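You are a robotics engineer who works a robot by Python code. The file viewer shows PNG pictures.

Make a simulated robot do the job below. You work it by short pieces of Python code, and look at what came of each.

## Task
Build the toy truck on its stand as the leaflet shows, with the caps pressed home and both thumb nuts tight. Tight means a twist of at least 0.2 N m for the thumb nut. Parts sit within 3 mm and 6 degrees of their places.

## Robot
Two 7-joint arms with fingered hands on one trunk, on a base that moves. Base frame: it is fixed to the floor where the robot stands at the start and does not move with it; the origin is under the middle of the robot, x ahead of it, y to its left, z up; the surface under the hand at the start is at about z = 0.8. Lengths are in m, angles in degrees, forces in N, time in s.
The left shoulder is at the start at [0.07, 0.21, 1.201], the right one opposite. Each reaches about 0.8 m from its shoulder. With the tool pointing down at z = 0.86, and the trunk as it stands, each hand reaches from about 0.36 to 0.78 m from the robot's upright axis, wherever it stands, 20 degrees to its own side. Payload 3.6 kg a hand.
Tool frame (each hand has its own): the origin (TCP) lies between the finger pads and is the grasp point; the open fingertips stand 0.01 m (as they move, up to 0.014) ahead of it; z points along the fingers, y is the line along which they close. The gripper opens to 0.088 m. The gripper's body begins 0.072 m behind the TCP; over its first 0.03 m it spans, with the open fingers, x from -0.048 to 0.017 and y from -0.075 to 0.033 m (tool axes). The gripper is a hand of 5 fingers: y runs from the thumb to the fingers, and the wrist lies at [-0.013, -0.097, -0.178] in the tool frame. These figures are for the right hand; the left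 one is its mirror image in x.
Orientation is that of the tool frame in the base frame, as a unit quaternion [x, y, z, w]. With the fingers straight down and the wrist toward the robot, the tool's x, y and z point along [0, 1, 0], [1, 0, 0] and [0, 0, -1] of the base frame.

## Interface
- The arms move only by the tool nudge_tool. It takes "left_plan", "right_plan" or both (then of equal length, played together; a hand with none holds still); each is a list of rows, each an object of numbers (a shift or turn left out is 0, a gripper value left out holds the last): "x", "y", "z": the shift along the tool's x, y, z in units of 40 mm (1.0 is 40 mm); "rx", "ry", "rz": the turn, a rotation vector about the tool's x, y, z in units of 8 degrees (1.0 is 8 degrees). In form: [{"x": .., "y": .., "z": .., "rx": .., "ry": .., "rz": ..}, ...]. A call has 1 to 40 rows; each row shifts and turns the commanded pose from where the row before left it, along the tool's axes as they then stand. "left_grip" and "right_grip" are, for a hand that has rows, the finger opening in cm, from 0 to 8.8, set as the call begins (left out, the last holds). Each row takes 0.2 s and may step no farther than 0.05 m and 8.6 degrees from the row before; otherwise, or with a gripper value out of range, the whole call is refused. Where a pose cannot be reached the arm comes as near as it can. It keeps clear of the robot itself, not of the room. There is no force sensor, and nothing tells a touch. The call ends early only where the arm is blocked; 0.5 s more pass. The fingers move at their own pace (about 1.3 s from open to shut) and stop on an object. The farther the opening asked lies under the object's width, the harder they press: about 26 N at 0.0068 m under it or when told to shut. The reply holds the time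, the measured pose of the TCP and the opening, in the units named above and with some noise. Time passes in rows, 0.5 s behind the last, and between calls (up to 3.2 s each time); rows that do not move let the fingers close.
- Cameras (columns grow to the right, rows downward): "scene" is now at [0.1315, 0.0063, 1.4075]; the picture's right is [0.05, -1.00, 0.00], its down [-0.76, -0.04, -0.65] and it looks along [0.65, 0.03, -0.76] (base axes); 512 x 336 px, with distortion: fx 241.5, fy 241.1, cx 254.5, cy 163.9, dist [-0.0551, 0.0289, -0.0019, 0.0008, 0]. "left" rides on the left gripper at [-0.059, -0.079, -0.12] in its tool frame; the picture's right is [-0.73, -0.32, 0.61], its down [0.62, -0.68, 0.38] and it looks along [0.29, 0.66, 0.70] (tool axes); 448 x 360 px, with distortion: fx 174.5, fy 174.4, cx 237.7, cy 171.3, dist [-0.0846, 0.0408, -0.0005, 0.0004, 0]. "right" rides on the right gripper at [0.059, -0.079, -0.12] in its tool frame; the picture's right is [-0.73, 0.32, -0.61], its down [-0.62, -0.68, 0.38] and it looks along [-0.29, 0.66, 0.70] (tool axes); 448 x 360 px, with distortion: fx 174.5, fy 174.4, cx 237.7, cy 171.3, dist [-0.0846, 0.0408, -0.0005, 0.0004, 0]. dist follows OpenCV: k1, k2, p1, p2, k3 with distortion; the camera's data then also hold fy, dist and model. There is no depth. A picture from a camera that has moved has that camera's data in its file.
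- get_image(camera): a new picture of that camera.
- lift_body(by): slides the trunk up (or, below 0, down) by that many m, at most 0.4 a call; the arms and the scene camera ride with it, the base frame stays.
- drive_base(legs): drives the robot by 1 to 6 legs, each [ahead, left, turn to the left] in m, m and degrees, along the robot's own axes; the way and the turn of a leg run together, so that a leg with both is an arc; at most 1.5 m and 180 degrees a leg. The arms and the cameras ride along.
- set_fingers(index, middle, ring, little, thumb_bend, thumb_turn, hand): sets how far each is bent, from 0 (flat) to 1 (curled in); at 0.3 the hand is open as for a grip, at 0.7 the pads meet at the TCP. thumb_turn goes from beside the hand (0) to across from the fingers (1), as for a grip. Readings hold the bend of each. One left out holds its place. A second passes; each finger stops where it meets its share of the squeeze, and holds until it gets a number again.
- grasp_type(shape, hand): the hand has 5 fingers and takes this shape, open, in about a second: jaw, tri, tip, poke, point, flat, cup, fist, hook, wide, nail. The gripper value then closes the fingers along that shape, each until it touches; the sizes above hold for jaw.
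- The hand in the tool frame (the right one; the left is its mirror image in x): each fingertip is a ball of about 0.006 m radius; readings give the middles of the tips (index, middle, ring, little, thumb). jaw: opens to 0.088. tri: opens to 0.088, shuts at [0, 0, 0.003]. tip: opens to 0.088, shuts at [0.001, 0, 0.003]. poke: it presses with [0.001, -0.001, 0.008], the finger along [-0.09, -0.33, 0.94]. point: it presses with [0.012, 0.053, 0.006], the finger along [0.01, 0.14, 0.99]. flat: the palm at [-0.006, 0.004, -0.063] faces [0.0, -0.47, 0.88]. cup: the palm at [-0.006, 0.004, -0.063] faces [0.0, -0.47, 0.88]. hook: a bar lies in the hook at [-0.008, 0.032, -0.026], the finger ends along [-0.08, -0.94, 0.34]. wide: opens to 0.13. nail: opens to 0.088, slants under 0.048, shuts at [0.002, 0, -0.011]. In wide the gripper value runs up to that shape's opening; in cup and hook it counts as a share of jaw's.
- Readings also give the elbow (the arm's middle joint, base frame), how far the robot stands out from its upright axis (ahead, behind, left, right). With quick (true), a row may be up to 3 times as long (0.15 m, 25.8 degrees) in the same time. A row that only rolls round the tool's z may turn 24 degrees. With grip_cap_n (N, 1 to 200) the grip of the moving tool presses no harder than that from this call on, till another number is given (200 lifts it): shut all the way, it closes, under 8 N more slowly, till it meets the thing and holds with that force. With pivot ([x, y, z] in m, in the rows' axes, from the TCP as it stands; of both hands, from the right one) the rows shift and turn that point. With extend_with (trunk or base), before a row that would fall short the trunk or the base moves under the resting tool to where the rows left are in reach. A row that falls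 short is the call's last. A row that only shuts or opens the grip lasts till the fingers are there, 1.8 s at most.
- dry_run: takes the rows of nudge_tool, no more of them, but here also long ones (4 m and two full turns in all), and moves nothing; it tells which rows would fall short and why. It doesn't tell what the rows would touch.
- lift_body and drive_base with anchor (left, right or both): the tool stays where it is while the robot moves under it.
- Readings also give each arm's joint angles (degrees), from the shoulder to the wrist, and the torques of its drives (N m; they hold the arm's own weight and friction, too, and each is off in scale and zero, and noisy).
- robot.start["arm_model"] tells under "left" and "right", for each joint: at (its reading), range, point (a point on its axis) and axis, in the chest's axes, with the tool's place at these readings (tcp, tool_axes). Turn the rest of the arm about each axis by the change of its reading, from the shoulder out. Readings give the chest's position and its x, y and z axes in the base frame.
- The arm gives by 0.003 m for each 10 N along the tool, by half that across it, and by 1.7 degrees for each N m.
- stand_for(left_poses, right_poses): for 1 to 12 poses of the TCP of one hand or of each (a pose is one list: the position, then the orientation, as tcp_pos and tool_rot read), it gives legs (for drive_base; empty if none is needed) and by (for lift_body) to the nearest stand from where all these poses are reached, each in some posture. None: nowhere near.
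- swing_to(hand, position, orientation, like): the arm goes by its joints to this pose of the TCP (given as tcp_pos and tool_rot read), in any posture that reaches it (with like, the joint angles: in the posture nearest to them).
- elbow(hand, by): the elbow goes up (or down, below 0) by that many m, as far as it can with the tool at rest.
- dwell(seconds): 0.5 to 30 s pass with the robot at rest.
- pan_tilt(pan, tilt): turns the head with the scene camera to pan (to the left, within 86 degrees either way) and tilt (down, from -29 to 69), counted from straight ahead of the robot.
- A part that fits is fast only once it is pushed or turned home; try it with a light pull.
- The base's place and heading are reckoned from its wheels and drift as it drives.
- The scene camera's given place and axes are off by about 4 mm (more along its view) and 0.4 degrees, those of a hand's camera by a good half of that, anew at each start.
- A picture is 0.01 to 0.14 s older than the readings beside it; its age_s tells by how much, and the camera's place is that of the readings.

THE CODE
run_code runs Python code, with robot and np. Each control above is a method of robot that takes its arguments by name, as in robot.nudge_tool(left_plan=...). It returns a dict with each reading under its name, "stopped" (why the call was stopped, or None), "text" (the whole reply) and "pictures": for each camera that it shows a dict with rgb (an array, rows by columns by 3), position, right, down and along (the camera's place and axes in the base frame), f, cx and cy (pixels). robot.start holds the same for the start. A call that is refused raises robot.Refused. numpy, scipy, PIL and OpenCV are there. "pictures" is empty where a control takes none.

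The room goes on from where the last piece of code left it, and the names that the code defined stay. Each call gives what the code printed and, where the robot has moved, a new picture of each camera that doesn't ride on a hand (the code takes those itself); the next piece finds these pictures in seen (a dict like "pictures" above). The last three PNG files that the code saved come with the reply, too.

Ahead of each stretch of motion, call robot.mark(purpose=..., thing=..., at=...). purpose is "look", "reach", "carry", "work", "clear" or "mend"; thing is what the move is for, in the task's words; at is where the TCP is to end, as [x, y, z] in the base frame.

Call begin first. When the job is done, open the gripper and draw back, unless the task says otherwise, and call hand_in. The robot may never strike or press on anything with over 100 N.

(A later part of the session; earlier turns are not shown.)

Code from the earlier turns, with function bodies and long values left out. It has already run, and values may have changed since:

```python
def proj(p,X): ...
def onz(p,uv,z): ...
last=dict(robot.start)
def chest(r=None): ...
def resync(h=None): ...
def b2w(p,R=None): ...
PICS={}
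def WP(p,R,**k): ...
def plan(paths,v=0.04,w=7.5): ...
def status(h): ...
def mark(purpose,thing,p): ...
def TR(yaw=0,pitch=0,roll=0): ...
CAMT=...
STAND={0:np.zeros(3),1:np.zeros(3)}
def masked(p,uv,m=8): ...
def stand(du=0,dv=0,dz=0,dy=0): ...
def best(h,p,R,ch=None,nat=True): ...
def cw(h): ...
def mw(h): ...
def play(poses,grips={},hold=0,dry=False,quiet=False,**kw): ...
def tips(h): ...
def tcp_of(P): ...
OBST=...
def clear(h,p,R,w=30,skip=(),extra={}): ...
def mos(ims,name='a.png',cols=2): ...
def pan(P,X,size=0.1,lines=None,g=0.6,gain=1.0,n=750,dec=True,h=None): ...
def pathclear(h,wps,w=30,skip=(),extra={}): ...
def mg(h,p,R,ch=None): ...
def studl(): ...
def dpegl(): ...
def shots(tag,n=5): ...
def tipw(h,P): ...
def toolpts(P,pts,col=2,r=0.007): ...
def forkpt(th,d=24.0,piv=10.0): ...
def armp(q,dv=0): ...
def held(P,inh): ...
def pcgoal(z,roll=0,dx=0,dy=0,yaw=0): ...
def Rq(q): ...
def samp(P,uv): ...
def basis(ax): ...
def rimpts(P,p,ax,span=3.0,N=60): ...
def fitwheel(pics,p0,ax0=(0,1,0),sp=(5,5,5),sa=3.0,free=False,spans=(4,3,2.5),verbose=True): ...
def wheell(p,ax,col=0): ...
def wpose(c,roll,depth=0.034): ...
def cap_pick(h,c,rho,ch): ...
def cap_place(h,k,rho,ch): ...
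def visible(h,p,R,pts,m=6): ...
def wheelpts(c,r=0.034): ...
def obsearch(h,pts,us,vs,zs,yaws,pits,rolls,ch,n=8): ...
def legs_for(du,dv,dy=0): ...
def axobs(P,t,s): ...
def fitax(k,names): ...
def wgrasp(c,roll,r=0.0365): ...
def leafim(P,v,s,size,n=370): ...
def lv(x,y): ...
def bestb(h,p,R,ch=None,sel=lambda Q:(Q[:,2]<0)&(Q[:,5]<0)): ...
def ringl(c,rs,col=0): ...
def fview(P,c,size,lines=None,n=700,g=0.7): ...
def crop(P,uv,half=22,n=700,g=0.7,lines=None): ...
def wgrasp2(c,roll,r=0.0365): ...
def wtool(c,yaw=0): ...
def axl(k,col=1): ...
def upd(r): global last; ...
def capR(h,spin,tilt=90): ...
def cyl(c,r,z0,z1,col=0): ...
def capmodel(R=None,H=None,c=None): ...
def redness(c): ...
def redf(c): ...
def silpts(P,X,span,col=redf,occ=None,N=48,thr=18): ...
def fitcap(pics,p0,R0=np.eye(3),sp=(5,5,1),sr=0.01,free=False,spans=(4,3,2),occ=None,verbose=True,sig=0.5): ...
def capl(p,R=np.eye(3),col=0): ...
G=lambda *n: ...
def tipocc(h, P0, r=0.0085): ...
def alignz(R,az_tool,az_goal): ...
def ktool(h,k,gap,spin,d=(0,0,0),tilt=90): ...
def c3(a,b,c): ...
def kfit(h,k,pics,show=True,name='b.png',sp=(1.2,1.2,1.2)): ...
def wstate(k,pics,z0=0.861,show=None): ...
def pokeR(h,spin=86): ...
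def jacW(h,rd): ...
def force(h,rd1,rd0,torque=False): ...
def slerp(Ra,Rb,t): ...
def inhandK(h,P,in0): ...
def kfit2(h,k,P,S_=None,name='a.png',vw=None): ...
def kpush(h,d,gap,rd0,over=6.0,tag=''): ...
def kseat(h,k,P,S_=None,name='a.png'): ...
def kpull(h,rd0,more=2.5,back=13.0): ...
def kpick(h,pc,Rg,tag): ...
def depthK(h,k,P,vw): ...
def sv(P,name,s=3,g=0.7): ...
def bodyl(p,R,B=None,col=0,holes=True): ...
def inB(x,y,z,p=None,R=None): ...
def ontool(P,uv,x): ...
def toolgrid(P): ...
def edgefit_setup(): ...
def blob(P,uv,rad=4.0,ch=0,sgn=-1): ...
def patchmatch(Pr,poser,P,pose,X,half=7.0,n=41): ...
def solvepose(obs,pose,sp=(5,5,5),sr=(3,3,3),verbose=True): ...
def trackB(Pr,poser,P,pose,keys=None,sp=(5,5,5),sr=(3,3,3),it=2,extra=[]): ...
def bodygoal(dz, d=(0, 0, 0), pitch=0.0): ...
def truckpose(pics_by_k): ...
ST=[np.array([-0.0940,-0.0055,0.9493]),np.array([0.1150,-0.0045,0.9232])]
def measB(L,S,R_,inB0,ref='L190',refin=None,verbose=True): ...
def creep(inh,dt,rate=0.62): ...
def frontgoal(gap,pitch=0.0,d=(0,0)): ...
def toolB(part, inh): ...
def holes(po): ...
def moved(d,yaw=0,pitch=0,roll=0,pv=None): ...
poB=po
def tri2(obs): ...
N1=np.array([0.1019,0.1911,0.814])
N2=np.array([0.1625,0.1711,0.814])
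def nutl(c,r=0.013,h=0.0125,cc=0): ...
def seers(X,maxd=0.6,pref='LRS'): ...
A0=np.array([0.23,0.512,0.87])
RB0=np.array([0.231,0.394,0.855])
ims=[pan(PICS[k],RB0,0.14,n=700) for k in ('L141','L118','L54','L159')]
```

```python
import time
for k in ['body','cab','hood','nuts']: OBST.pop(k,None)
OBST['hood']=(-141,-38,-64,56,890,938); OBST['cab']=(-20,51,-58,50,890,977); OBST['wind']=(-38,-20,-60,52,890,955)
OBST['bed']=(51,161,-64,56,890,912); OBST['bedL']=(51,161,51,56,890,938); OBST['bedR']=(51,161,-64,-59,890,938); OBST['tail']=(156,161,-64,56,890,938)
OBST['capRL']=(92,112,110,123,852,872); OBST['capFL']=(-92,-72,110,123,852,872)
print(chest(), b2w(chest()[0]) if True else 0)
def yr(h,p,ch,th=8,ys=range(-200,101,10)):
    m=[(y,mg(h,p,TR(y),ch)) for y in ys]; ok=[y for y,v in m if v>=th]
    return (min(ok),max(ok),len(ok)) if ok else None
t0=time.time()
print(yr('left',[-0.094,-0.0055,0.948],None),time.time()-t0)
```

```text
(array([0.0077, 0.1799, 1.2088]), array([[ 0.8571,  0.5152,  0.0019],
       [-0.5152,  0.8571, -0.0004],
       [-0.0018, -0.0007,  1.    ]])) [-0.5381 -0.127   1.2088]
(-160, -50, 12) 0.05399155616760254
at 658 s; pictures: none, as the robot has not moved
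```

```python
pF=np.array([-0.094,-0.0055,0.948]); pRr=np.array([0.115,-0.0045,0.922])
res=[]
for du in (0.0,0.04,0.08,0.11):
  for dv in (0.15,0.2,0.25,0.3):
    for dy in (0,10,20):
      for dz in (0,0.05):
        ch=stand(du,dv,dz,dy)
        f=yr('left',pF,ch); r=yr('left',pRr,ch); n=yr('left',N2,ch)
        bp=mg('left',[0.231,0.394,0.885],TR(0),ch); bq=mg('left',[0.067,-0.004,1.0],TR(0),ch)
        ap=yr('left',[0.23,0.512,0.94],ch); aq=yr('left',[-0.052,-0.053,1.075],ch)
        res.append((du,dv,dy,dz,f,r,n,bp,bq,ap,aq))
for x in res:
    if x[7]>=8 and x[9] and x[5] and x[4]: print(x)
```

```text
(0.0, 0.25, 0, 0, (-160, 40, 21), (-80, 40, 13), (-60, 50, 12), 19, 21, (20, 30, 2), (-130, 30, 17))
(0.0, 0.3, 0, 0, (-150, 20, 18), (-70, 10, 9), (-50, 30, 9), 23, 21, (0, 50, 6), (-130, 10, 15))
(0.0, 0.3, 0, 0.05, (-160, 20, 19), (-60, 0, 7), (-30, 10, 5), 11, 22, (10, 30, 3), (-130, 10, 15))
(0.04, 0.15, 0, 0, (-190, 40, 23), (-120, 50, 18), (-80, 90, 18), 27, 19, (30, 40, 2), (-150, 50, 21))
(0.04, 0.2, 0, 0, (-180, 50, 24), (-110, 40, 16), (-80, 70, 16), 35, 19, (0, 60, 7), (-140, 40, 19))
(0.04, 0.2, 0, 0.05, (-190, 40, 24), (-110, 50, 17), (-70, 70, 15), 27, 19, (10, 50, 5), (-150, 40, 20))
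(0.04, 0.25, 0, 0, (-170, 30, 21), (-100, 40, 15), (-80, 60, 15), 41, 20, (-20, 70, 10), (-140, 20, 17))
(0.04, 0.25, 0, 0.05, (-180, 30, 22), (-100, 40, 15), (-70, 50, 13), 33, 19, (-10, 60, 8), (-150, 20, 18))
(0.04, 0.25, 10, 0, (-160, 10, 18), (-80, 20, 11), (-60, 50, 12), 25, 20, (0, 50, 6), (-130, 10, 15))
(0.04, 0.25, 10, 0.05, (-170, 10, 19), (-70, 20, 10), (-40, 30, 8), 13, 19, (20, 30, 2), (-140, 0, 15))
(0.04, 0.3, 0, 0, (-170, 10, 19), (-90, 30, 13), (-80, 60, 15), 42, 20, (-30, 80, 12), (-140, 10, 16))
(0.04, 0.3, 0, 0.05, (-170, 10, 19), (-80, 20, 11), (-60, 40, 11), 36, 20, (-30, 70, 11), (-140, 10, 16))
(0.04, 0.3, 10, 0, (-150, 0, 16), (-70, 0, 8), (-60, 30, 10), 28, 13, (-10, 50, 7), (-130, -10, 13))
(0.04, 0.3, 10, 0.05, (-150, -10, 15), (-50, -10, 5), (-40, 10, 6), 17, 13, (-10, 40, 6), (-130, -10, 13))
(0.08, 0.15, 0, 0, (-200, 20, 15), (-130, 40, 18), (-110, 70, 19), 45, 17, (-10, 80, 10), (-160, 60, 23))
(0.08, 0.15, 0, 0.05, (-200, -60, 15), (-130, 50, 19), (-90, 100, 19), 38, 16, (0, 70, 8), (-170, 60, 24))
(0.08, 0.15, 10, 0, (-190, 40, 24), (-120, 50, 18), (-90, 70, 17), 33, 21, (10, 60, 6), (-150, 40, 20))
(0.08, 0.15, 10, 0.05, (-200, 20, 23), (-120, 50, 18), (-70, 80, 16), 24, 20, (20, 40, 3), (-160, 40, 21))
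(0.08, 0.2, 0, 0, (-200, 30, 24), (-130, 40, 18), (-110, 70, 19), 45, 18, (-30, 90, 13), (-150, 40, 20))
(0.08, 0.2, 0, 0.05, (-200, 20, 23), (-130, 40, 18), (-90, 80, 18), 45, 17, (-20, 80, 11), (-160, 40, 21))
(0.08, 0.2, 10, 0, (-180, 20, 21), (-110, 40, 16), (-90, 70, 17), 40, 21, (-10, 70, 9), (-150, 20, 18))
(0.08, 0.2, 10, 0.05, (-190, 10, 21), (-110, 40, 16), (-70, 70, 15), 32, 21, (-10, 60, 8), (-150, 20, 18))
(0.08, 0.2, 20, 0, (-170, 0, 18), (-90, 20, 12), (-60, 60, 13), 22, 18, (20, 40, 3), (-140, 10, 16))
(0.08, 0.25, 0, 0, (-190, 20, 22), (-120, 40, 17), (-110, 60, 18), 42, 19, (-40, 100, 15), (-150, 20, 18))
(0.08, 0.25, 0, 0.05, (-200, 10, 22), (-120, 40, 17), (-90, 70, 17), 47, 18, (-40, 90, 14), (-160, 20, 19))
(0.08, 0.25, 10, 0, (-170, 0, 18), (-100, 20, 13), (-80, 60, 15), 42, 19, (-30, 80, 12), (-140, 10, 16))
(0.08, 0.25, 10, 0.05, (-180, 0, 19), (-100, 20, 13), (-70, 50, 13), 37, 18, (-20, 70, 10), (-150, 0, 16))
(0.08, 0.25, 20, 0, (-160, -10, 16), (-80, 0, 9), (-60, 40, 11), 28, 11, (-10, 50, 7), (-130, -10, 13))
(0.08, 0.25, 20, 0.05, (-160, -10, 16), (-70, -10, 7), (-50, 30, 9), 17, 11, (0, 40, 5), (-130, -20, 12))
(0.08, 0.3, 0, 0, (-180, 0, 19), (-110, 30, 15), (-100, 60, 17), 40, 19, (-60, 100, 17), (-150, 10, 17))
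(0.08, 0.3, 0, 0.05, (-180, 0, 19), (-100, 30, 14), (-90, 60, 16), 44, 18, (-50, 90, 15), (-150, 0, 16))
(0.08, 0.3, 10, 0, (-160, -10, 16), (-90, 10, 11), (-80, 50, 14), 41, 13, (-40, 80, 13), (-140, -10, 14))
(0.08, 0.3, 10, 0.05, (-160, -10, 16), (-80, 0, 9), (-70, 40, 12), 40, 13, (-30, 70, 11), (-140, -10, 14))
(0.11, 0.15, 0, 0, (-200, -100, 11), (-140, 40, 19), (-120, 70, 20), 47, 16, (-20, 100, 13), (-160, 60, 22))
(0.11, 0.15, 0, 0.05, (-200, 100, 15), (-140, 50, 20), (-110, 80, 20), 49, 14, (-20, 90, 12), (-170, 60, 21))
(0.11, 0.15, 10, 0, (-200, 20, 17), (-130, 50, 19), (-100, 70, 18), 46, 20, (-10, 80, 10), (-150, 40, 20))
(0.11, 0.15, 10, 0.05, (-200, 10, 22), (-130, 50, 19), (-90, 80, 18), 39, 18, (-10, 70, 9), (-160, 40, 21))
(0.11, 0.15, 20, 0, (-190, 20, 22), (-110, 40, 16), (-80, 70, 16), 32, 24, (10, 60, 6), (-150, 20, 18))
(0.11, 0.15, 20, 0.05, (-190, 0, 20), (-110, 30, 15), (-70, 70, 15), 23, 22, (20, 40, 3), (-150, 20, 18))
(0.11, 0.2, 0, 0, (-200, 10, 16), (-140, 40, 19), (-120, 70, 20), 44, 17, (-40, 100, 15), (-160, 40, 21))
(0.11, 0.2, 0, 0.05, (-200, 0, 21), (-140, 40, 19), (-110, 70, 19), 49, 16, (-40, 100, 15), (-170, 30, 21))
(0.11, 0.2, 10, 0, (-190, 10, 21), (-120, 40, 17), (-100, 70, 18), 44, 21, (-30, 90, 13), (-150, 20, 18))
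(0.11, 0.2, 10, 0.05, (-200, 0, 21), (-120, 40, 17), (-90, 70, 17), 45, 19, (-20, 80, 11), (-160, 20, 19))
(0.11, 0.2, 20, 0, (-180, 0, 19), (-110, 20, 14), (-80, 70, 16), 38, 17, (-10, 70, 9), (-140, 0, 15))
(0.11, 0.2, 20, 0.05, (-180, -10, 18), (-100, 20, 13), (-70, 60, 14), 30, 17, (0, 60, 7), (-150, 0, 16))
(0.11, 0.25, 0, 0, (-200, 10, 22), (-130, 40, 18), (-120, 60, 19), 42, 18, (-60, 100, 17), (-160, 20, 19))
(0.11, 0.25, 0, 0.05, (-200, 0, 21), (-130, 40, 18), (-110, 70, 19), 46, 17, (-50, 100, 16), (-160, 20, 19))
(0.11, 0.25, 10, 0, (-180, -10, 18), (-120, 20, 15), (-100, 60, 17), 42, 18, (-40, 100, 15), (-150, 0, 16))
(0.11, 0.25, 10, 0.05, (-190, -10, 19), (-110, 20, 14), (-90, 70, 17), 45, 17, (-40, 90, 14), (-150, 0, 16))
(0.11, 0.25, 20, 0, (-160, -20, 15), (-90, 0, 10), (-80, 50, 14), 42, 11, (-30, 70, 11), (-140, -20, 13))
(0.11, 0.25, 20, 0.05, (-160, -20, 15), (-90, 0, 10), (-70, 50, 13), 35, 11, (-20, 70, 10), (-140, -20, 13))
(0.11, 0.3, 0, 0, (-190, -10, 19), (-130, 30, 17), (-120, 60, 19), 37, 19, (-70, 100, 18), (-150, 0, 16))
(0.11, 0.3, 0, 0.05, (-190, -10, 19), (-120, 30, 16), (-110, 60, 18), 42, 17, (-70, 100, 18), (-160, 0, 17))
(0.11, 0.3, 10, 0, (-170, -20, 16), (-100, 10, 12), (-100, 50, 16), 38, 12, (-60, 100, 17), (-140, -20, 13))
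(0.11, 0.3, 10, 0.05, (-170, -20, 16), (-100, 10, 12), (-80, 60, 15), 42, 12, (-50, 90, 15), (-150, -20, 14))
(0.11, 0.3, 20, 0, (-150, -30, 13), (-70, -30, 5), (-70, 40, 12), 40, 4, (-40, 80, 13), (-110, -40, 8))
(0.11, 0.3, 20, 0.05, (-140, -30, 12), (-60, -40, 3), (-60, 30, 10), 37, 4, (-30, 70, 11), (-110, -40, 8))
at 658 s; pictures: none, as the robot has not moved
```

```python
print({k:v for k,v in last.items() if k not in('text',) and 'joint' not in k})
ch=stand(0.08,0.22,0,0)
for y in (-40,-20,0,10,20,30):
    print(y,clear('left',N1-[0,0,0.0015],TR(y),38,skip=('table','mat')),clear('left',N2-[0,0,0.0015],TR(y),38,skip=('table','mat')),best('left',N1,TR(y),ch)[:2])
print(best('right',np.array([0.06,-0.22,0.97]),TR(60),ch),best('right',np.array([0.06,-0.22,0.97]),TR(60)))
```

```text
{'stopped': None, 't': 657.4, 'left_tcp_pos': [0.5676, 0.1308, 0.9646], 'left_tool_rot': [0.987, -0.16, -0.028, 0.011], 'left_grip_width': 0.097, 'left_shape': 'wide', 'left_bend': [0.28, 0.28, 0.28, 0.28, 0.11, 0.97], 'left_fingertips': [[-0.0038, 0.0538, -0.0004], [0.0095, 0.054, 0.0008], [0.0231, 0.0537, -0.0001], [0.036, 0.0499, -0.0176], [0.0, -0.0585, -0.0012]], 'left_elbow': [0.4503, 0.4586, 1.1766], 'right_tcp_pos': [0.5618, -0.0292, 1.0102], 'right_tool_rot': [0.4, 0.916, 0.001, 0.0], 'right_grip_width': 0.0, 'right_shape': 'poke', 'right_bend': [0.71, 0.93, 0.95, 0.96, 1.0, 1.0], 'right_fingertips': [[0.0026, 0.0003, 0.0037], [-0.0075, -0.0034, -0.0399], [-0.0204, -0.0064, -0.046], [-0.0308, -0.0076, -0.0518], [0.0048, -0.003, -0.0356]], 'right_elbow': [0.219, -0.195, 1.1825], 'trunk travel left (down, up)': [-0.741, 0.199], 'robot x, y, heading': [0.0031, 0.1798, -31.2], 'stands out': [0.64, 0.267, 0.533, 0.282], 'chest position': [0.0077, 0.1799, 1.2088], 'chest axes':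 [[0.8571, -0.5152, -0.0018], [0.5152, 0.8571, -0.0007], [0.0019, -0.0004, 1.0]], 'head pan, tilt': [3.1, 49.3], 'pictures': {}}
-40 (31, 'capRL', 6) (16, 'leaf', 1) (46, [57, 58, -86, 98, 49, -35, 30])
-20 (41, 'capRL', 6) (14, 'leaf', 1) (38, [71, 55, -106, 102, 30, -43, 74])
0 (40, 'wRL', 22) (14, 'leaf', 2) (25, [83, 47, -122, 103, 29, -55, 103])
10 (29, 'wRL', 22) (14, 'leaf', 2) (19, [84, 44, -124, 103, 32, -62, 113])
20 (21, 'wRL', 22) (3, 'bedL', 22) (16, [88, 38, -129, 101, 38, -65, 124])
30 (13, 'bedL', 22) (-6, 'bedL', 22) (13, [91, 33, -134, 99, 46, -68, 133])
(31, [98, 42, -114, 77, 133, -49, -59], [-0.25, -0.37, 1.23]) (33, [89, 10, -101, 58, 116, -48, -36], [-0.23, -0.45, 1.2])
at 658 s; pictures: none, as the robot has not moved
```

```python
p0,R0=cw('left'); pm,Rm=mw('left')
wl=[WP(pm+[0,0,-0.001],R0,v=0.0017),WP(pm+[0,0,0.02],R0,v=0.012),WP(pm+[0.004,-0.004,0.045],TR(-85),v=0.025),WP([0.018,-0.02,1.03],TR(-60),v=0.03)]
wr=[WP([0.06,-0.22,0.975],TR(60),v=0.01)]
P=plan({'left':wl,'right':wr},0.04,7.5)
print(len(P['left']),[np.round((p-p0)*1000,1).tolist() for p,R in P['left']])
play(P,{'left':12.3},dry=True)
```

```text
12 [[-0.0, -0.4, 1.5], [-0.0, -0.8, 3.1], [-0.1, -1.0, 4.6], [-0.1, -1.1, 6.2], [-0.1, -1.3, 11.3], [0.1, -1.5, 22.4], [1.6, -3.0, 36.3], [4.4, -5.9, 50.3], [6.7, -8.6, 58.3], [8.9, -11.0, 64.2], [10.7, -13.1, 68.9], [11.5, -14.1, 71.3]]
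12 rows: every row is in reach
at 658 s; pictures: scene
```

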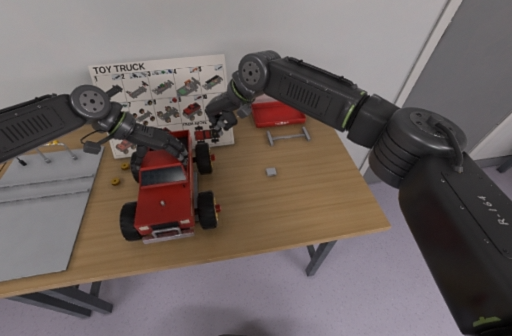

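```python
mark('clear','body',[0.018,-0.02,1.03])
play(P,{'left':12.3}); tips('left')
L,S,R=shots('198')
mos([pan(R,[0.01,0,0.93],0.36,lines=bodyl(*poB)),pan(S,[0.01,0,0.93],0.4),pan(L,[0.01,0,0.93],0.4),pan(R,[0.01,0,0.93],0.36)],'a.png',2)
```

```text
left tcp [ 0.0171 -0.0211  1.0297] err mm [-0.9 -1.1 -0.3] deg [0.  0.  0.2] w 0.124 q [94.1, 66.5, -93.3, 107.1, 95.7, -53.0, -6.9]
right tcp [ 0.0613 -0.2212  0.9746] err mm [ 1.3 -1.2 -0.4] deg [-0.   0.   0.1] w 0.0 q [81.6, 11.0, -83.2, 58.8, 98.9, -57.3, -32.1]
wide 0.124 bend [0.17, 0.18, 0.15, 0.02, 0.0, 1.0] tips [[-5.4, 67.5, -8.9], [9.5, 67.6, -8.1], [23.3, 67.9, -10.8], [38.3, 63.2, -29.4], [0.4, -68.7, -10.6]]
at 660 s; pictures: scene, a.png
```

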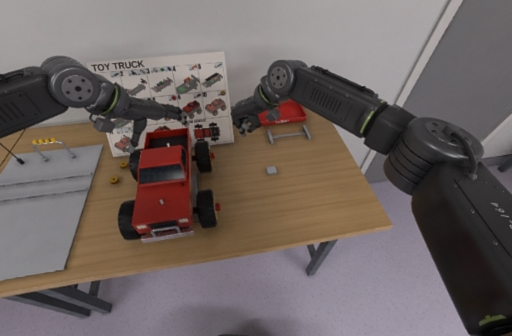

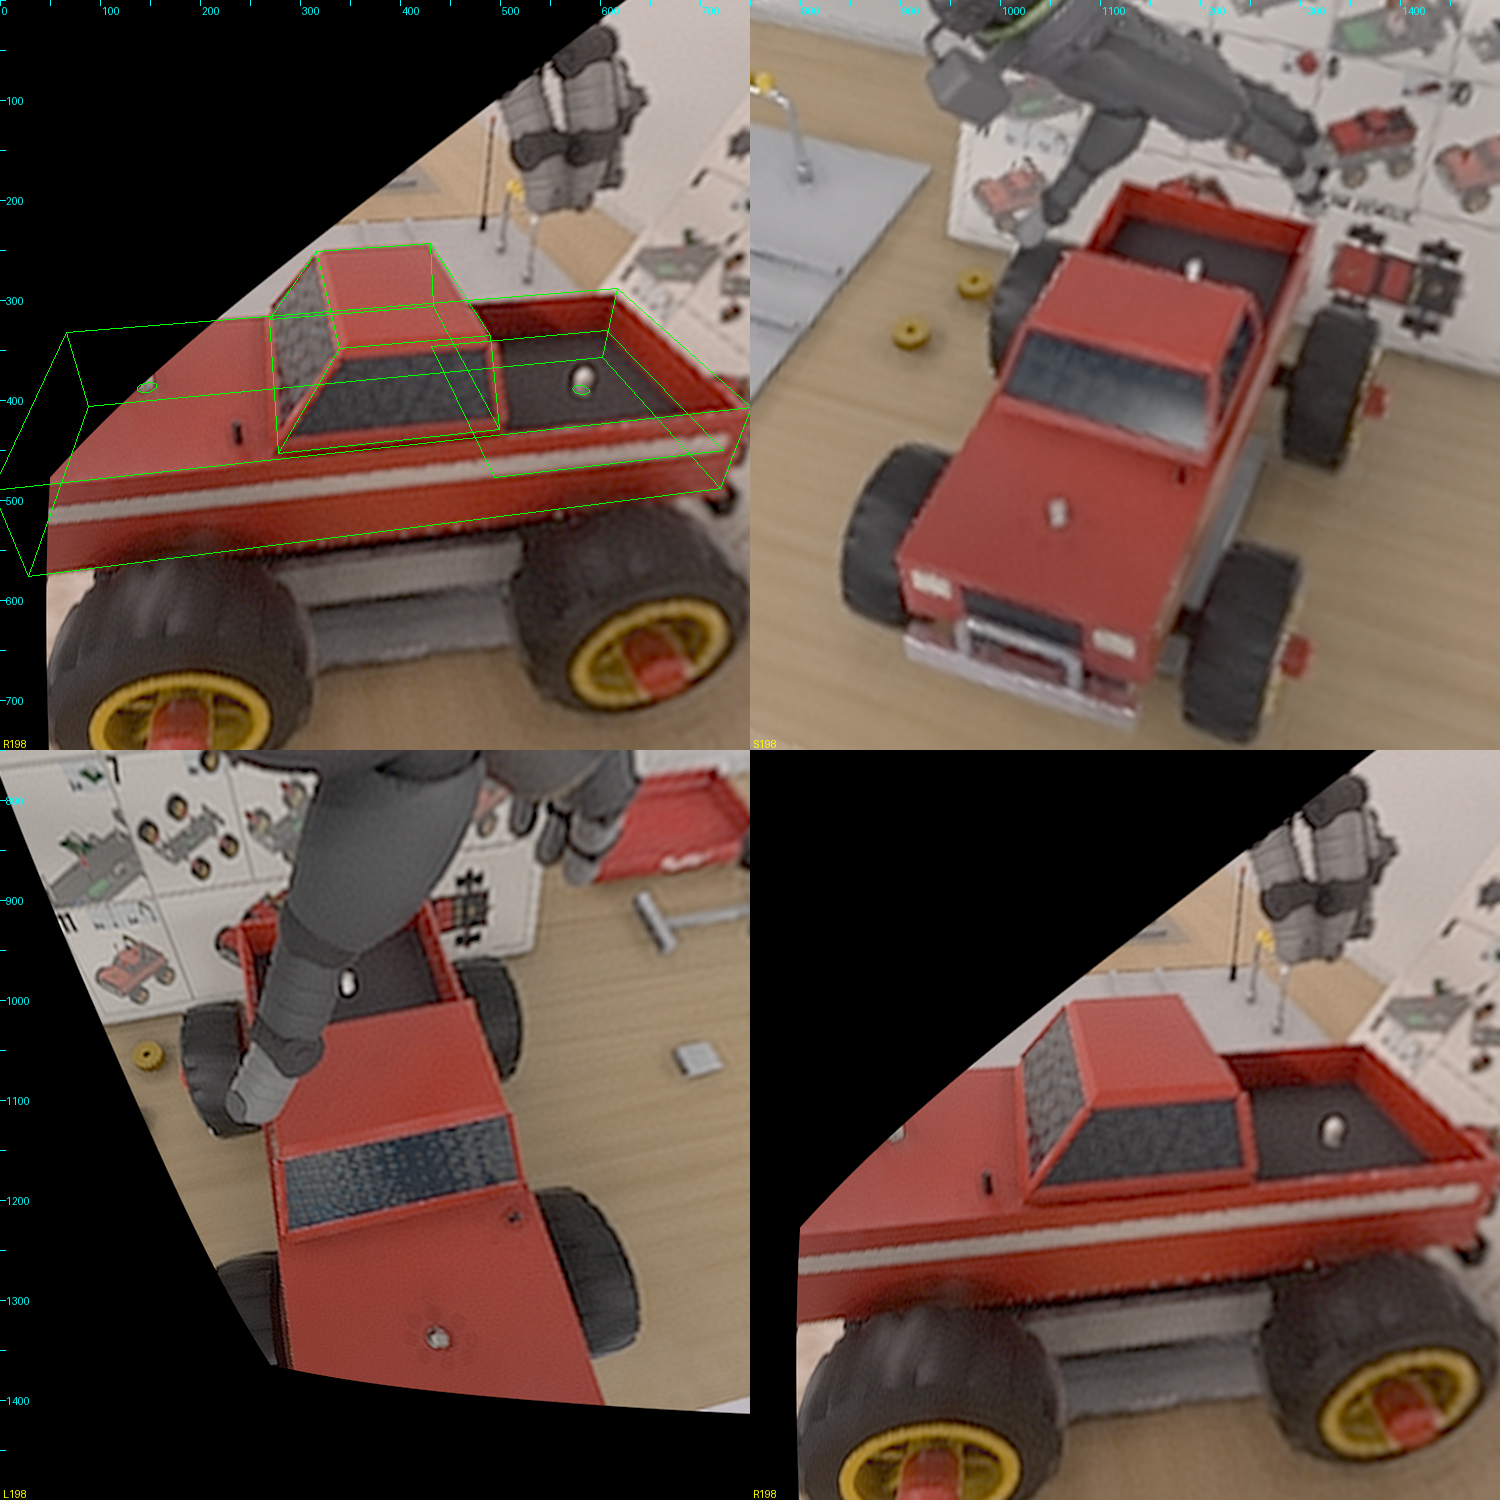

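```python
lg=legs_for(0.08,0.22,0); print(lg)
mark('reach','thumb nut',[0.097,0.2,1.03])
r=upd(robot.drive_base(legs=lg,anchor='right')); print(r['text'][:300])
STAND[7]=STAND[6].copy(); CUR=7; resync()
L,S,R=shots('199'); resync(); status('left'); status('right'); print(STAND[6],STAND[7], b2w(chest()[0]))
sv(S,'a.png',2); sv(L,'b.png',2); sv(R,'c.png',2)
```

```text
[[0.02437981693641881, 0.23282071949630095, 0.0]]
t: 666.0
left_tcp_pos: [0.7168, 0.3046, 1.0311]
left_tool_rot: [0.994, 0.114, 0.0, -0.001]
left_grip_width: 0.124
left_shape: wide
left_bend: [0.17, 0.18, 0.15, 0.02, 0.0, 1.0]
left_fingertips: [[-0.0054, 0.0675, -0.0089], [0.0095, 0.0676, -0.0081], [0.0233, 0.0679, -0.0108], [0.0383, 0.0632, -0.029
left tcp [0.0963 0.2011 1.0311] err mm [0. 0. 0.] deg [0. 0. 0.] w 0.124 q [94.1, 66.5, -93.3, 107.1, 95.8, -53.1, -7.1]
right tcp [ 0.0619 -0.2218  0.9744] err mm [0. 0. 0.] deg [0. 0. 0.] w 0.0 q [77.2, 44.5, -77.5, 76.7, 107.2, -64.7, -48.6]
[-5.4123  3.0962  0.2144] [-6.7019  1.1974  0.1487] [-0.4552  0.0947  1.2002]
at 666 s; pictures: scene, a.png, b.png, c.png
```

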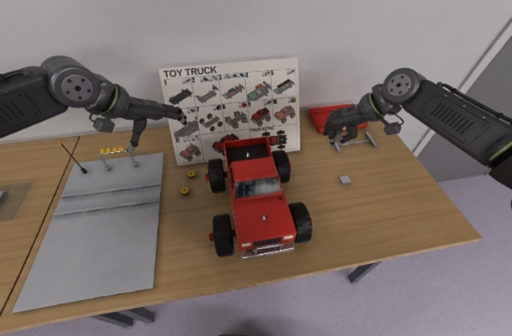

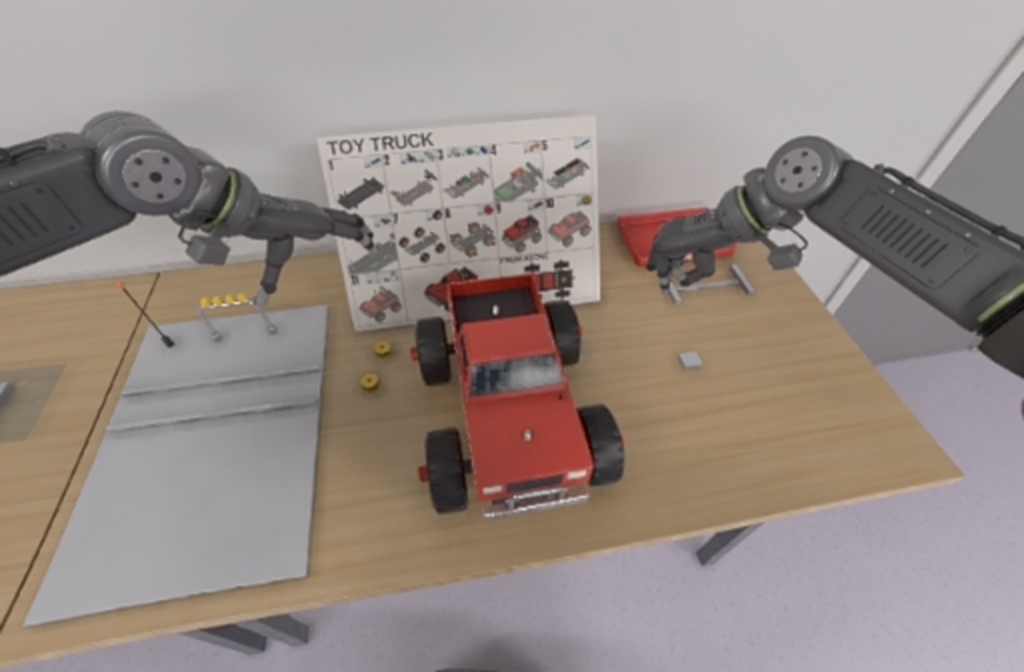

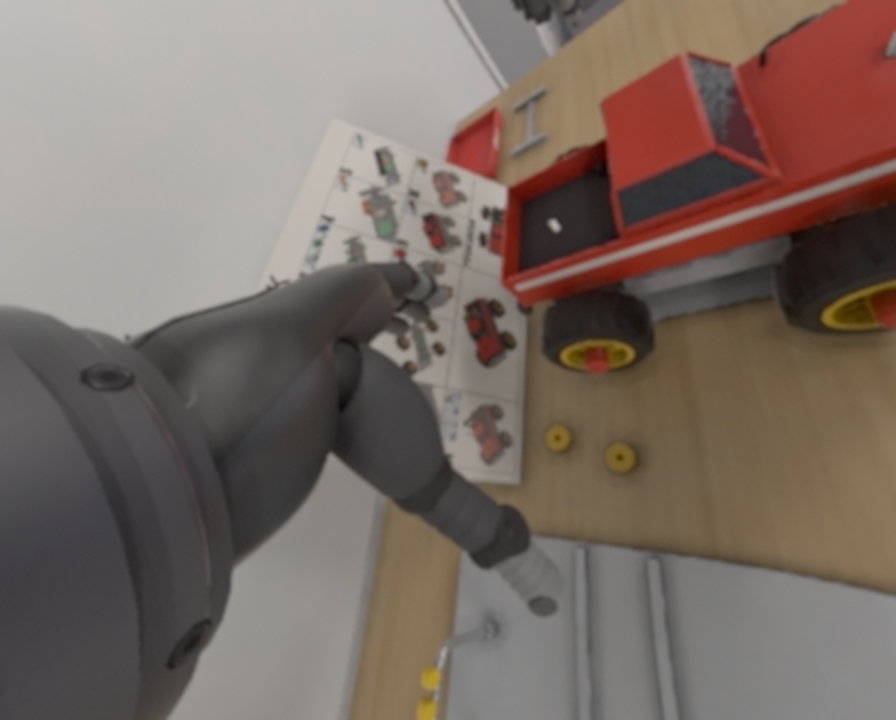

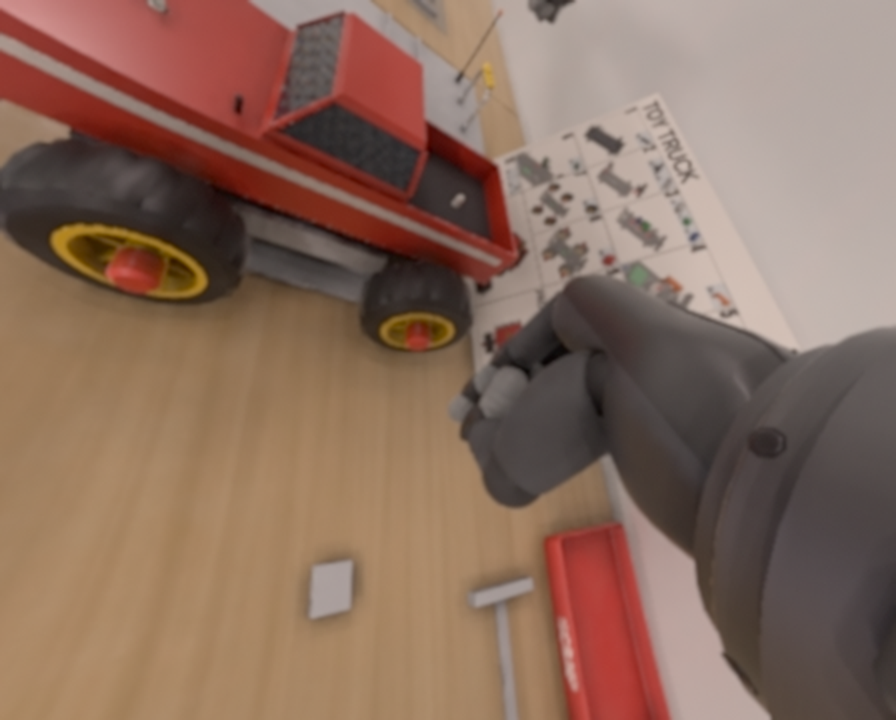

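```python
pts=[ST[0],ST[1],ST[0]+[-0.015,0,0.03],ST[1]+[0.015,0,0.03],ST[0]+[-0.02,0,-0.012]]
out=[]
for yaw in (55,65,75,85):
  for pit in (0,10,20,30):
    for cu in (-0.06,-0.03,0):
      for cz in (1.03,1.06):
        Rr=TR(yaw,pit); c=np.array([cu,-0.215,cz]); p=c-Rr@CAMT['right'][0]
        if visible('right',p,Rr,pts,14):
            out.append((round(float(np.linalg.norm(p-cw('right')[0])),3),yaw,pit,cu,cz,p.round(3).tolist(),mg('right',p,Rr),clear('right',p,Rr,0)[:2]))
for o in sorted(out)[:30]: print(o)
```

```text
(0.102, 65, 30, -0.06, 1.06, [0.048, -0.123, 0.996], 34, (53, 'cab'))
(0.118, 75, 30, -0.03, 1.06, [0.061, -0.106, 0.996], 25, (38, 'cab'))
at 666 s; pictures: none, as the robot has not moved
```

```python
out=[]
for yaw in (50,65,80,95):
  for pit in (0,15,30,45):
   for rol in (-30,-15,0,15,30,45):
    for cu in (-0.05,0.0,0.04):
      for cz in (1.03,1.06):
        Rr=TR(yaw,pit,rol); c=np.array([cu,-0.225,cz]); p=c-Rr@CAMT['right'][0]
        if p[1]<-0.15 and visible('right',p,Rr,pts,14):
            cl=clear('right',p,Rr,0)
            if cl[0]>25: out.append((round(float(np.linalg.norm(p-cw('right')[0])),3),yaw,pit,rol,cu,cz,p.round(3).tolist(),mg('right',p,Rr),cl[:2]))
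for o in sorted(out)[:40]: print(o)
```

```text
(0.092, 65, 0, 15, -0.05, 1.06, [0.008, -0.164, 0.929], 26, (49, 'wRR'))
(0.104, 50, 0, 30, -0.05, 1.06, [-0.005, -0.158, 0.926], 25, (39, 'wFR'))
(0.121, 50, 0, 30, -0.05, 1.03, [-0.005, -0.158, 0.896], 25, (35, 'wFR'))
at 666 s; pictures: none, as the robot has not moved
```

```python
ptsF=[ST[0],ST[0]+[-0.025,0,0.04],ST[0]+[0.02,0,0.04],ST[0]+[-0.02,0,-0.012]]
out=[]
for yaw in (60,70,80,90):
  for pit in (0,10,20):
   for rol in (0,10,20):
    for cu in (-0.1,-0.07,-0.04):
      for cz in (1.03,1.05):
        Rr=TR(yaw,pit,rol); c=np.array([cu,-0.225,cz]); p=c-Rr@CAMT['right'][0]
        if p[1]<-0.14 and visible('right',p,Rr,ptsF,14):
            cl=clear('right',p,Rr,0)
            if cl[0]>22: out.append((round(float(np.linalg.norm(p-cw('right')[0])),3),yaw,pit,rol,cu,cz,p.round(3).tolist(),mg('right',p,Rr),cl[:2]))
for o in sorted(out)[:12]: print(o)
```

```text
(0.086, 60, 20, 0, -0.1, 1.05, [0.009, -0.154, 0.964], 42, (69, 'wFR'))
(0.092, 60, 20, 10, -0.07, 1.05, [0.022, -0.141, 0.956], 32, (51, 'wRR'))
(0.096, 60, 10, 20, -0.04, 1.05, [0.024, -0.144, 0.933], 24, (33, 'wRR'))
(0.104, 70, 10, 0, -0.1, 1.05, [-0.01, -0.152, 0.945], 37, (42, 'wFR'))
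(0.107, 70, 10, 10, -0.07, 1.05, [-0.0, -0.143, 0.937], 28, (39, 'wFR'))
(0.108, 60, 20, 10, -0.1, 1.05, [-0.008, -0.141, 0.956], 34, (50, 'wFR'))
(0.109, 60, 10, 10, -0.1, 1.05, [-0.017, -0.156, 0.937], 36, (37, 'wFR'))
(0.111, 60, 10, 20, -0.07, 1.05, [-0.006, -0.144, 0.933], 27, (34, 'wFR'))
(0.113, 90, 0, 10, -0.04, 1.05, [-0.002, -0.145, 0.921], 18, (29, 'wFR'))
(0.114, 60, 20, 10, -0.1, 1.03, [-0.008, -0.141, 0.936], 34, (34, 'wFR'))
(0.115, 90, 0, 0, -0.07, 1.05, [-0.011, -0.145, 0.93], 28, (27, 'wFR'))
(0.118, 80, 0, 20, -0.04, 1.05, [-0.012, -0.149, 0.917], 15, (24, 'wFR'))
at 666 s; pictures: none, as the robot has not moved
```

```python
Rg=TR(0)
mark('reach','thumb nut',[N1[0],N1[1],0.8125])
upd(robot.grasp_type(shape='tri',hand='left')); tips('left')
wl=[WP([N1[0],N1[1]+0.004,0.93],TR(-12)),WP([N1[0],N1[1],0.845],Rg,v=0.025)]
print(min(pathclear('left',wl,60,skip=('table','mat'))))
P=plan({'left':wl,'right':[WP([0.009,-0.16,0.964],TR(60,20))]},0.04,7.5)
r=play(P,{'left':4.0},dry=True)
if 'every row' in r['text']:
    play(P,{'left':4.0},grip_cap_n=9); tips('left')
    L,S,R=shots('200')
    mos([pan(L,N1,0.09,lines=nutl(N1)),pan(R,ST[0],0.12,lines=studl()),pan(S,N1,0.2),pan(L,N1,0.25)],'a.png',2)
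```

```text
tri 0.0811 bend [0.3, 0.29, 0.91, 0.91, 0.35, 0.97] tips [[-7.2, 49.4, 2.5], [8.0, 51.6, 2.4], [22.1, -4.9, -40.5], [31.0, -6.2, -46.0], [-0.6, -49.8, 1.0]]
(55, 'cab', 22)
11 rows: every row is in reach
left tcp [0.1025 0.1914 0.8429] err mm [ 0.6  0.3 -2.1] deg [-0.2  0.1 -0. ] w 0.0397 q [71.9, 52.3, -101.5, 107.1, 30.8, -63.3, 89.9]
right tcp [ 0.0098 -0.1575  0.9649] err mm [0.8 2.5 0.9] deg [-0.2  0.1 -0.2] w 0.0 q [61.0, 55.4, -70.1, 98.0, 114.9, -44.0, -52.5]
tri 0.0397 bend [0.51, 0.52, 0.95, 0.96, 0.52, 1.0] tips [[-6.5, 26.3, 3.1], [8.1, 26.5, 2.5], [21.5, -5.8, -46.7], [29.6, -6.5, -51.7], [0.2, -26.0, 3.0]]
at 671 s; pictures: scene, a.png
```

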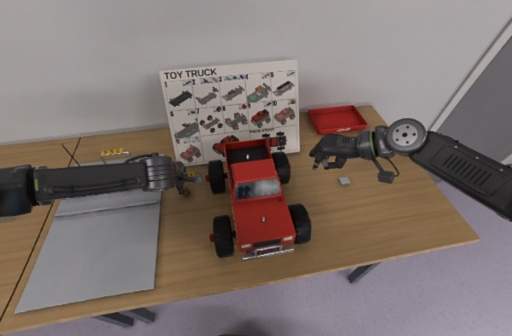

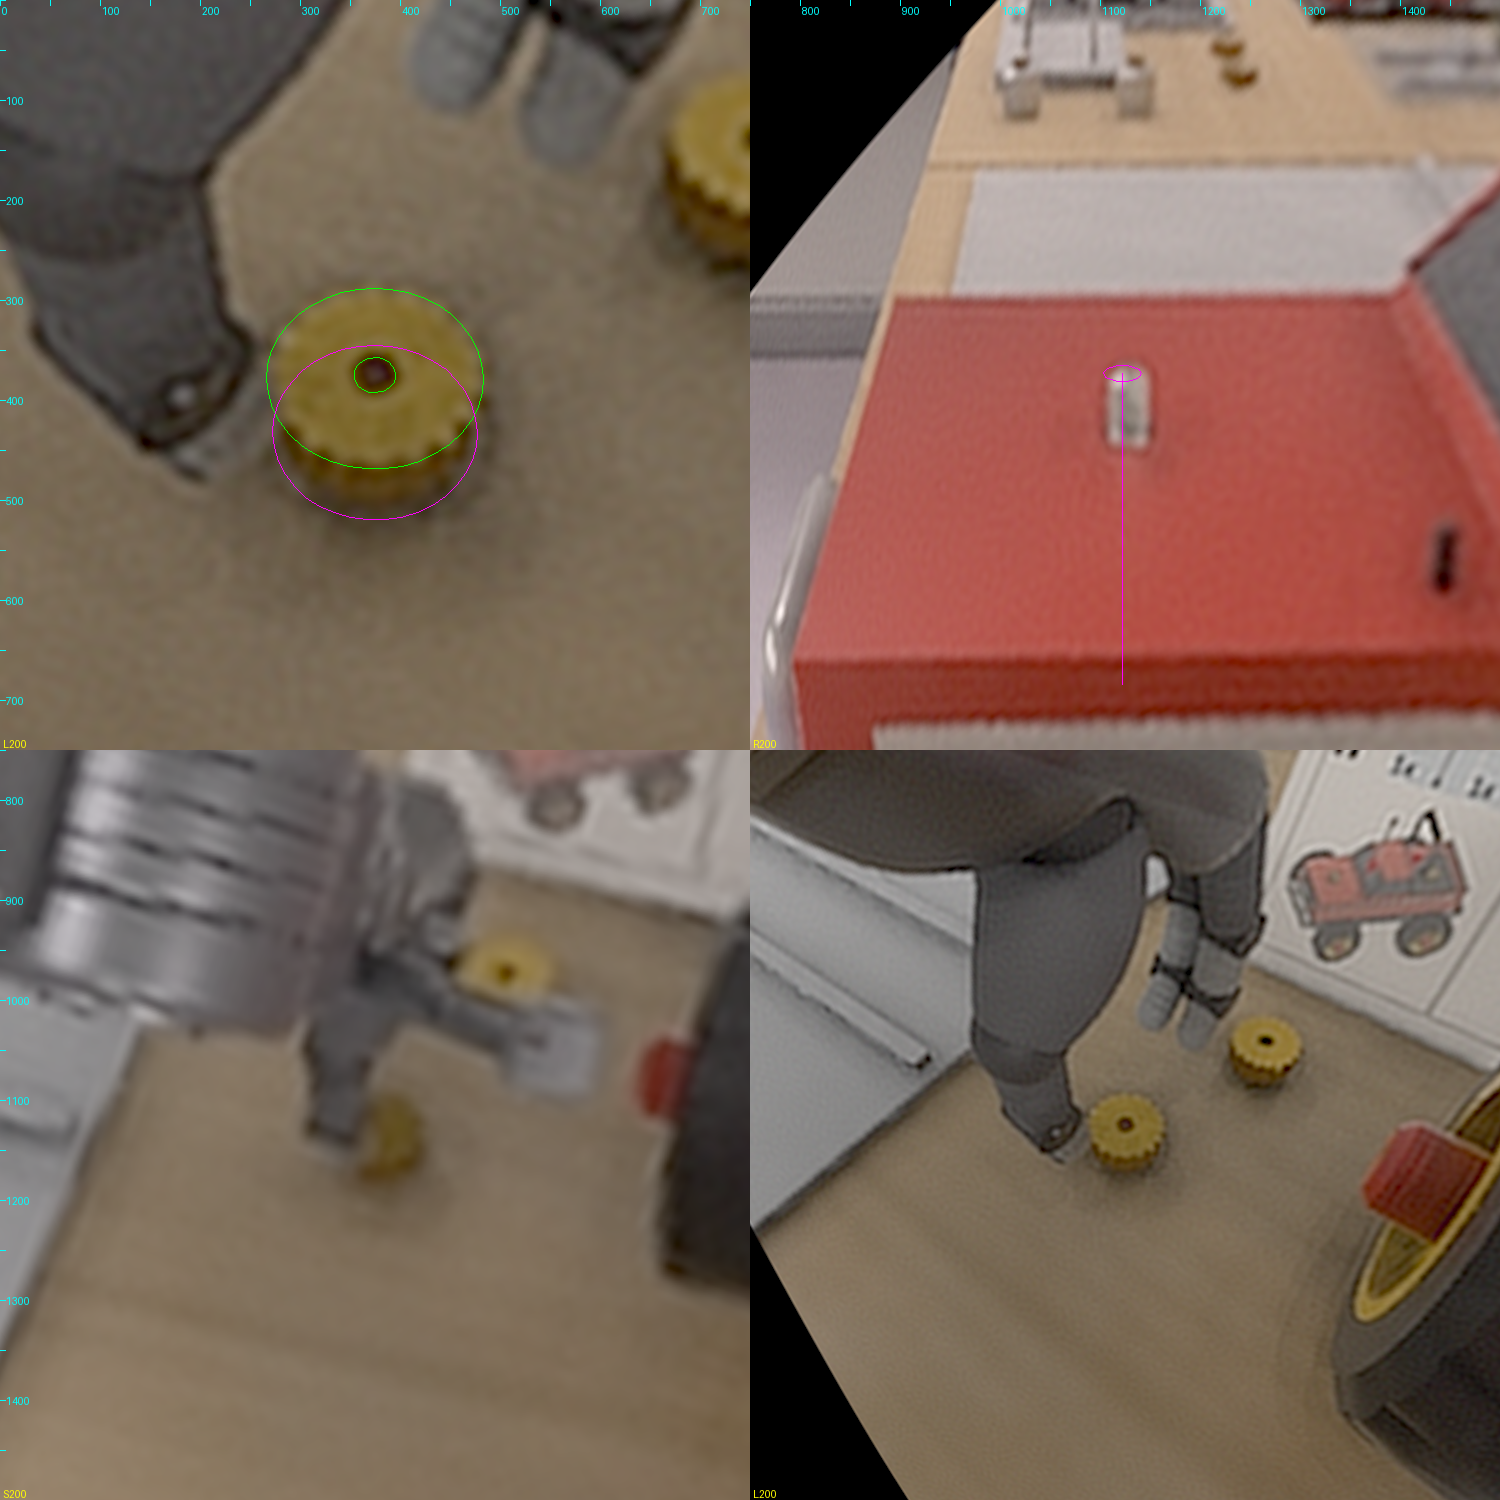

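```python
def dot(P,X,r=0.0042):
    uv=proj(P,X).ravel(); rad=max(2.0,r*P['f']/((X-P['position'])@P['along']))
    return blob(P,uv,rad,1,-1)
for N,names in ((N1,['L200','L199','S199','S198','L186','S197']),(N2,['L200','L199','S199','S198','L186','L150','Lcap','R148','L154'])):
    ob=[(PICS[k],dot(PICS[k],N)[0]) for k in names]
    X,e=tri2(ob); print(X*1000,e,[np.round(onz(P,uv,0.814)*1000,1)[:2] for P,uv in ob])
L=PICS['L200']
mos([pan(L,N1-[0,0,0.005],0.04,n=700),pan(L,N2-[0,0,0.005],0.04,n=700),pan(L,N1-[0,0,0.005],0.04,n=700,lines=nutl(N1,0.0125,0.012)),pan(L,N2-[0,0,0.005],0.04,n=700,lines=nutl(N2,0.0125,0.012))],'a.png',2)
print(tcp_of(L)[0],cw('left')[0])
```

```text
[101.9419 191.264  814.1755] [array([0.04, 0.18]), array([-0.15, -0.17]), array([-0.02, -0.02]), array([0.01, 0.02]), array([-0.09, -0.05]), array([-0.  ,  0.07])] [array([102.2, 191.3]), array([101.8, 191.5]), array([102. , 191.3]), array([102.2, 191.4]), array([101.9, 191.1]), array([102.4, 191.4])]
[162.9766 171.2138 814.55  ] [array([-0.  , -0.05]), array([-0.1 , -0.09]), array([-0.06,  0.  ]), array([0.03, 0.02]), array([-0.08, -0.02]), array([-0.15, -0.  ]), array([0.06, 0.16]), array([-0.61,  0.25]), array([ 0.28, -0.3 ])] [array([163.4, 171.4]), array([163. , 171.3]), array([163.4, 171.1]), array([163.6, 171.6]), array([163.1, 171.2]), array([163.1, 170.9]), array([163.1, 171. ]), array([163.8, 171.5]), array([162.7, 171. ])]
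[0.1024 0.1913 0.844 ] [0.1021 0.1908 0.845 ]
at 671 s; pictures: a.png
```

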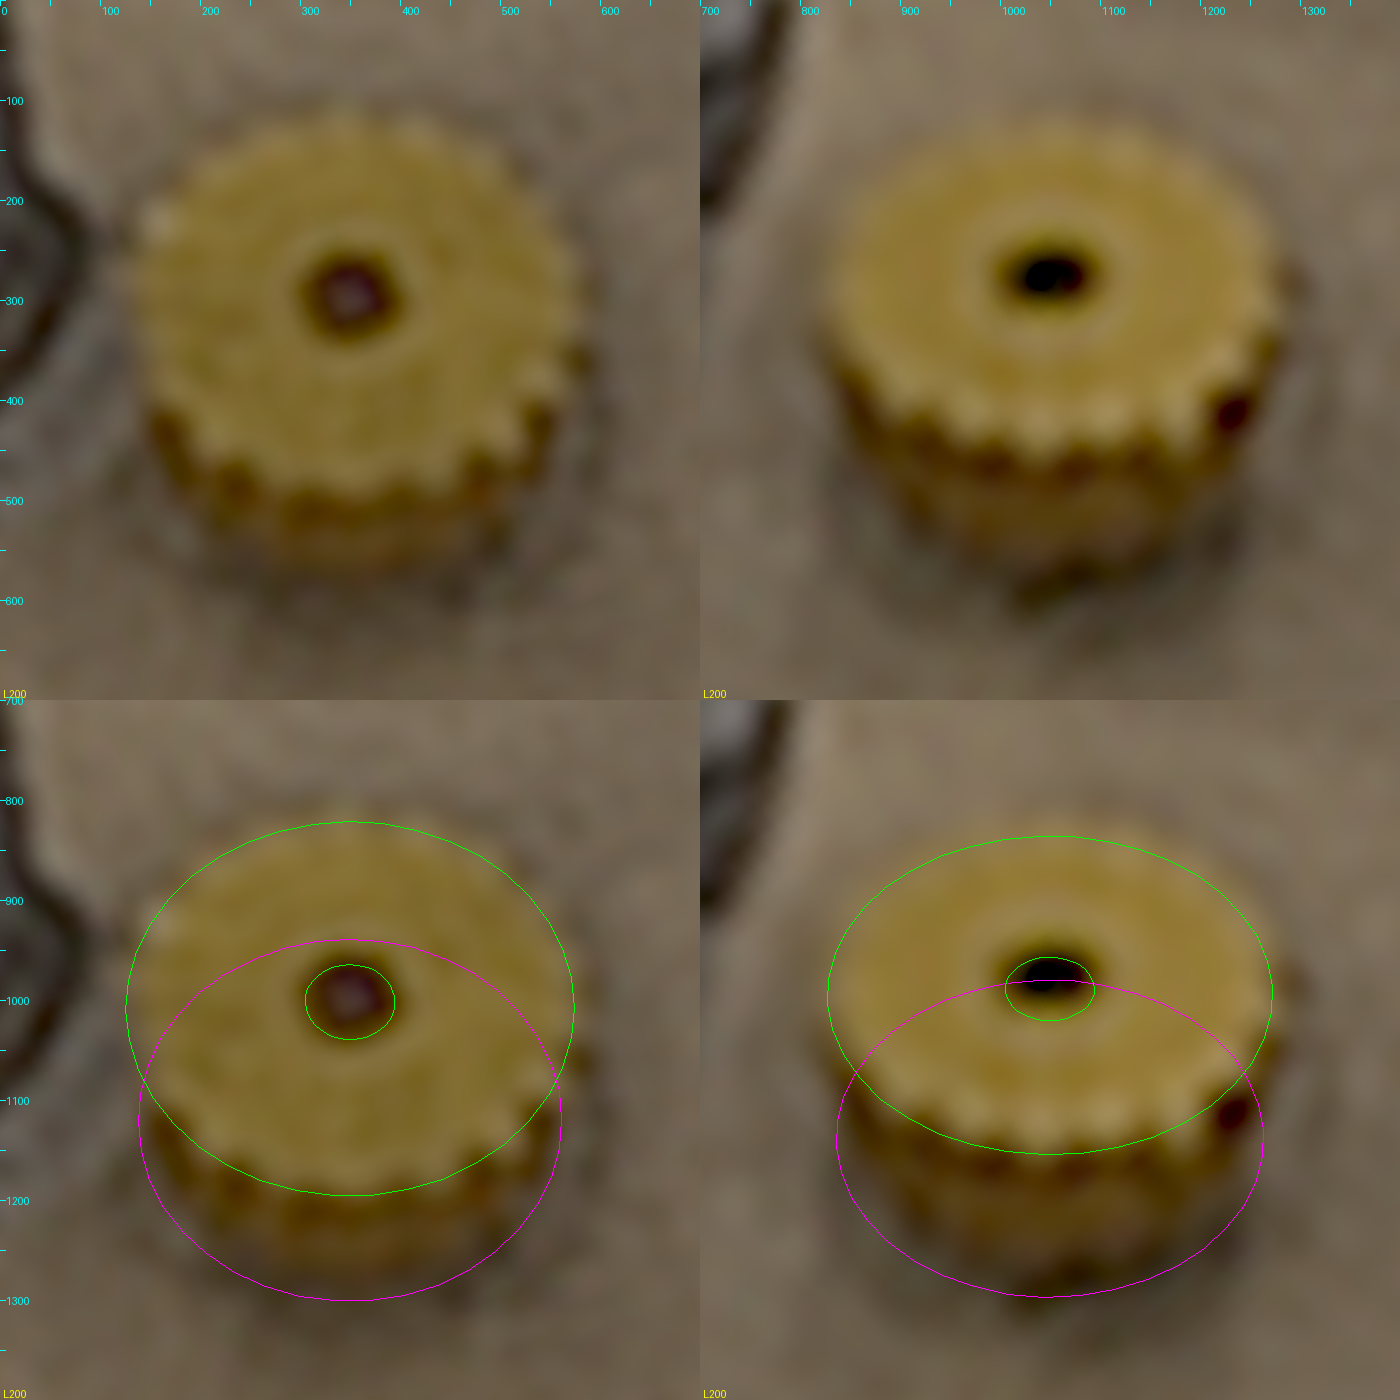

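```python
N1=np.array([0.10195,0.19125,0.8143]); N2=np.array([0.1630,0.1712,0.8143])
c=[x for x in seers(N2-[0,0,0.005],0.42,'LR') if x[2]<48]
print(c)
```

```text
[(0.21, 'L200', 46, 15), (0.252, 'L44', 33, 4), (0.252, 'L45', 32, 4), (0.262, 'L38', 29, -36), (0.264, 'L39', 28, -35), (0.264, 'L65', 30, 10), (0.272, 'L40', 31, -35), (0.283, 'L11', 42, 71), (0.284, 'L12', 38, 67), (0.284, 'L9', 42, 70), (0.292, 'L10', 37, 66), (0.299, 'L8', 45, 69), (0.3, 'L66', 32, -22), (0.311, 'L113', 47, -55), (0.326, 'R33', 35, 25), (0.327, 'R28', 36, 25), (0.327, 'R36', 32, 26), (0.327, 'R37', 32, 26), (0.33, 'L112', 42, -61), (0.33, 'R34', 33, 26), (0.331, 'R35', 33, 26), (0.346, 'R93', 42, 26), (0.347, 'R84', 37, 70), (0.362, 'R83', 40, 70), (0.367, 'L125', 34, -7), (0.368, 'L118', 29, -64), (0.369, 'L117', 29, -64), (0.37, 'L124', 35, -10), (0.37, 'R82', 42, 70), (0.378, 'R81', 43, 71), (0.379, 'R85', 34, 73), (0.389, 'R80', 45, 71)]
at 671 s; pictures: none, as the robot has not moved
```

```python
mos([pan(PICS[k],N2-[0,0,0.006],0.05,n=490) for k in ('L44','L38','L65','L11','L12','L66','R36','R84','L118')],'a.png',3)
```

```text
at 671 s; pictures: a.png
```

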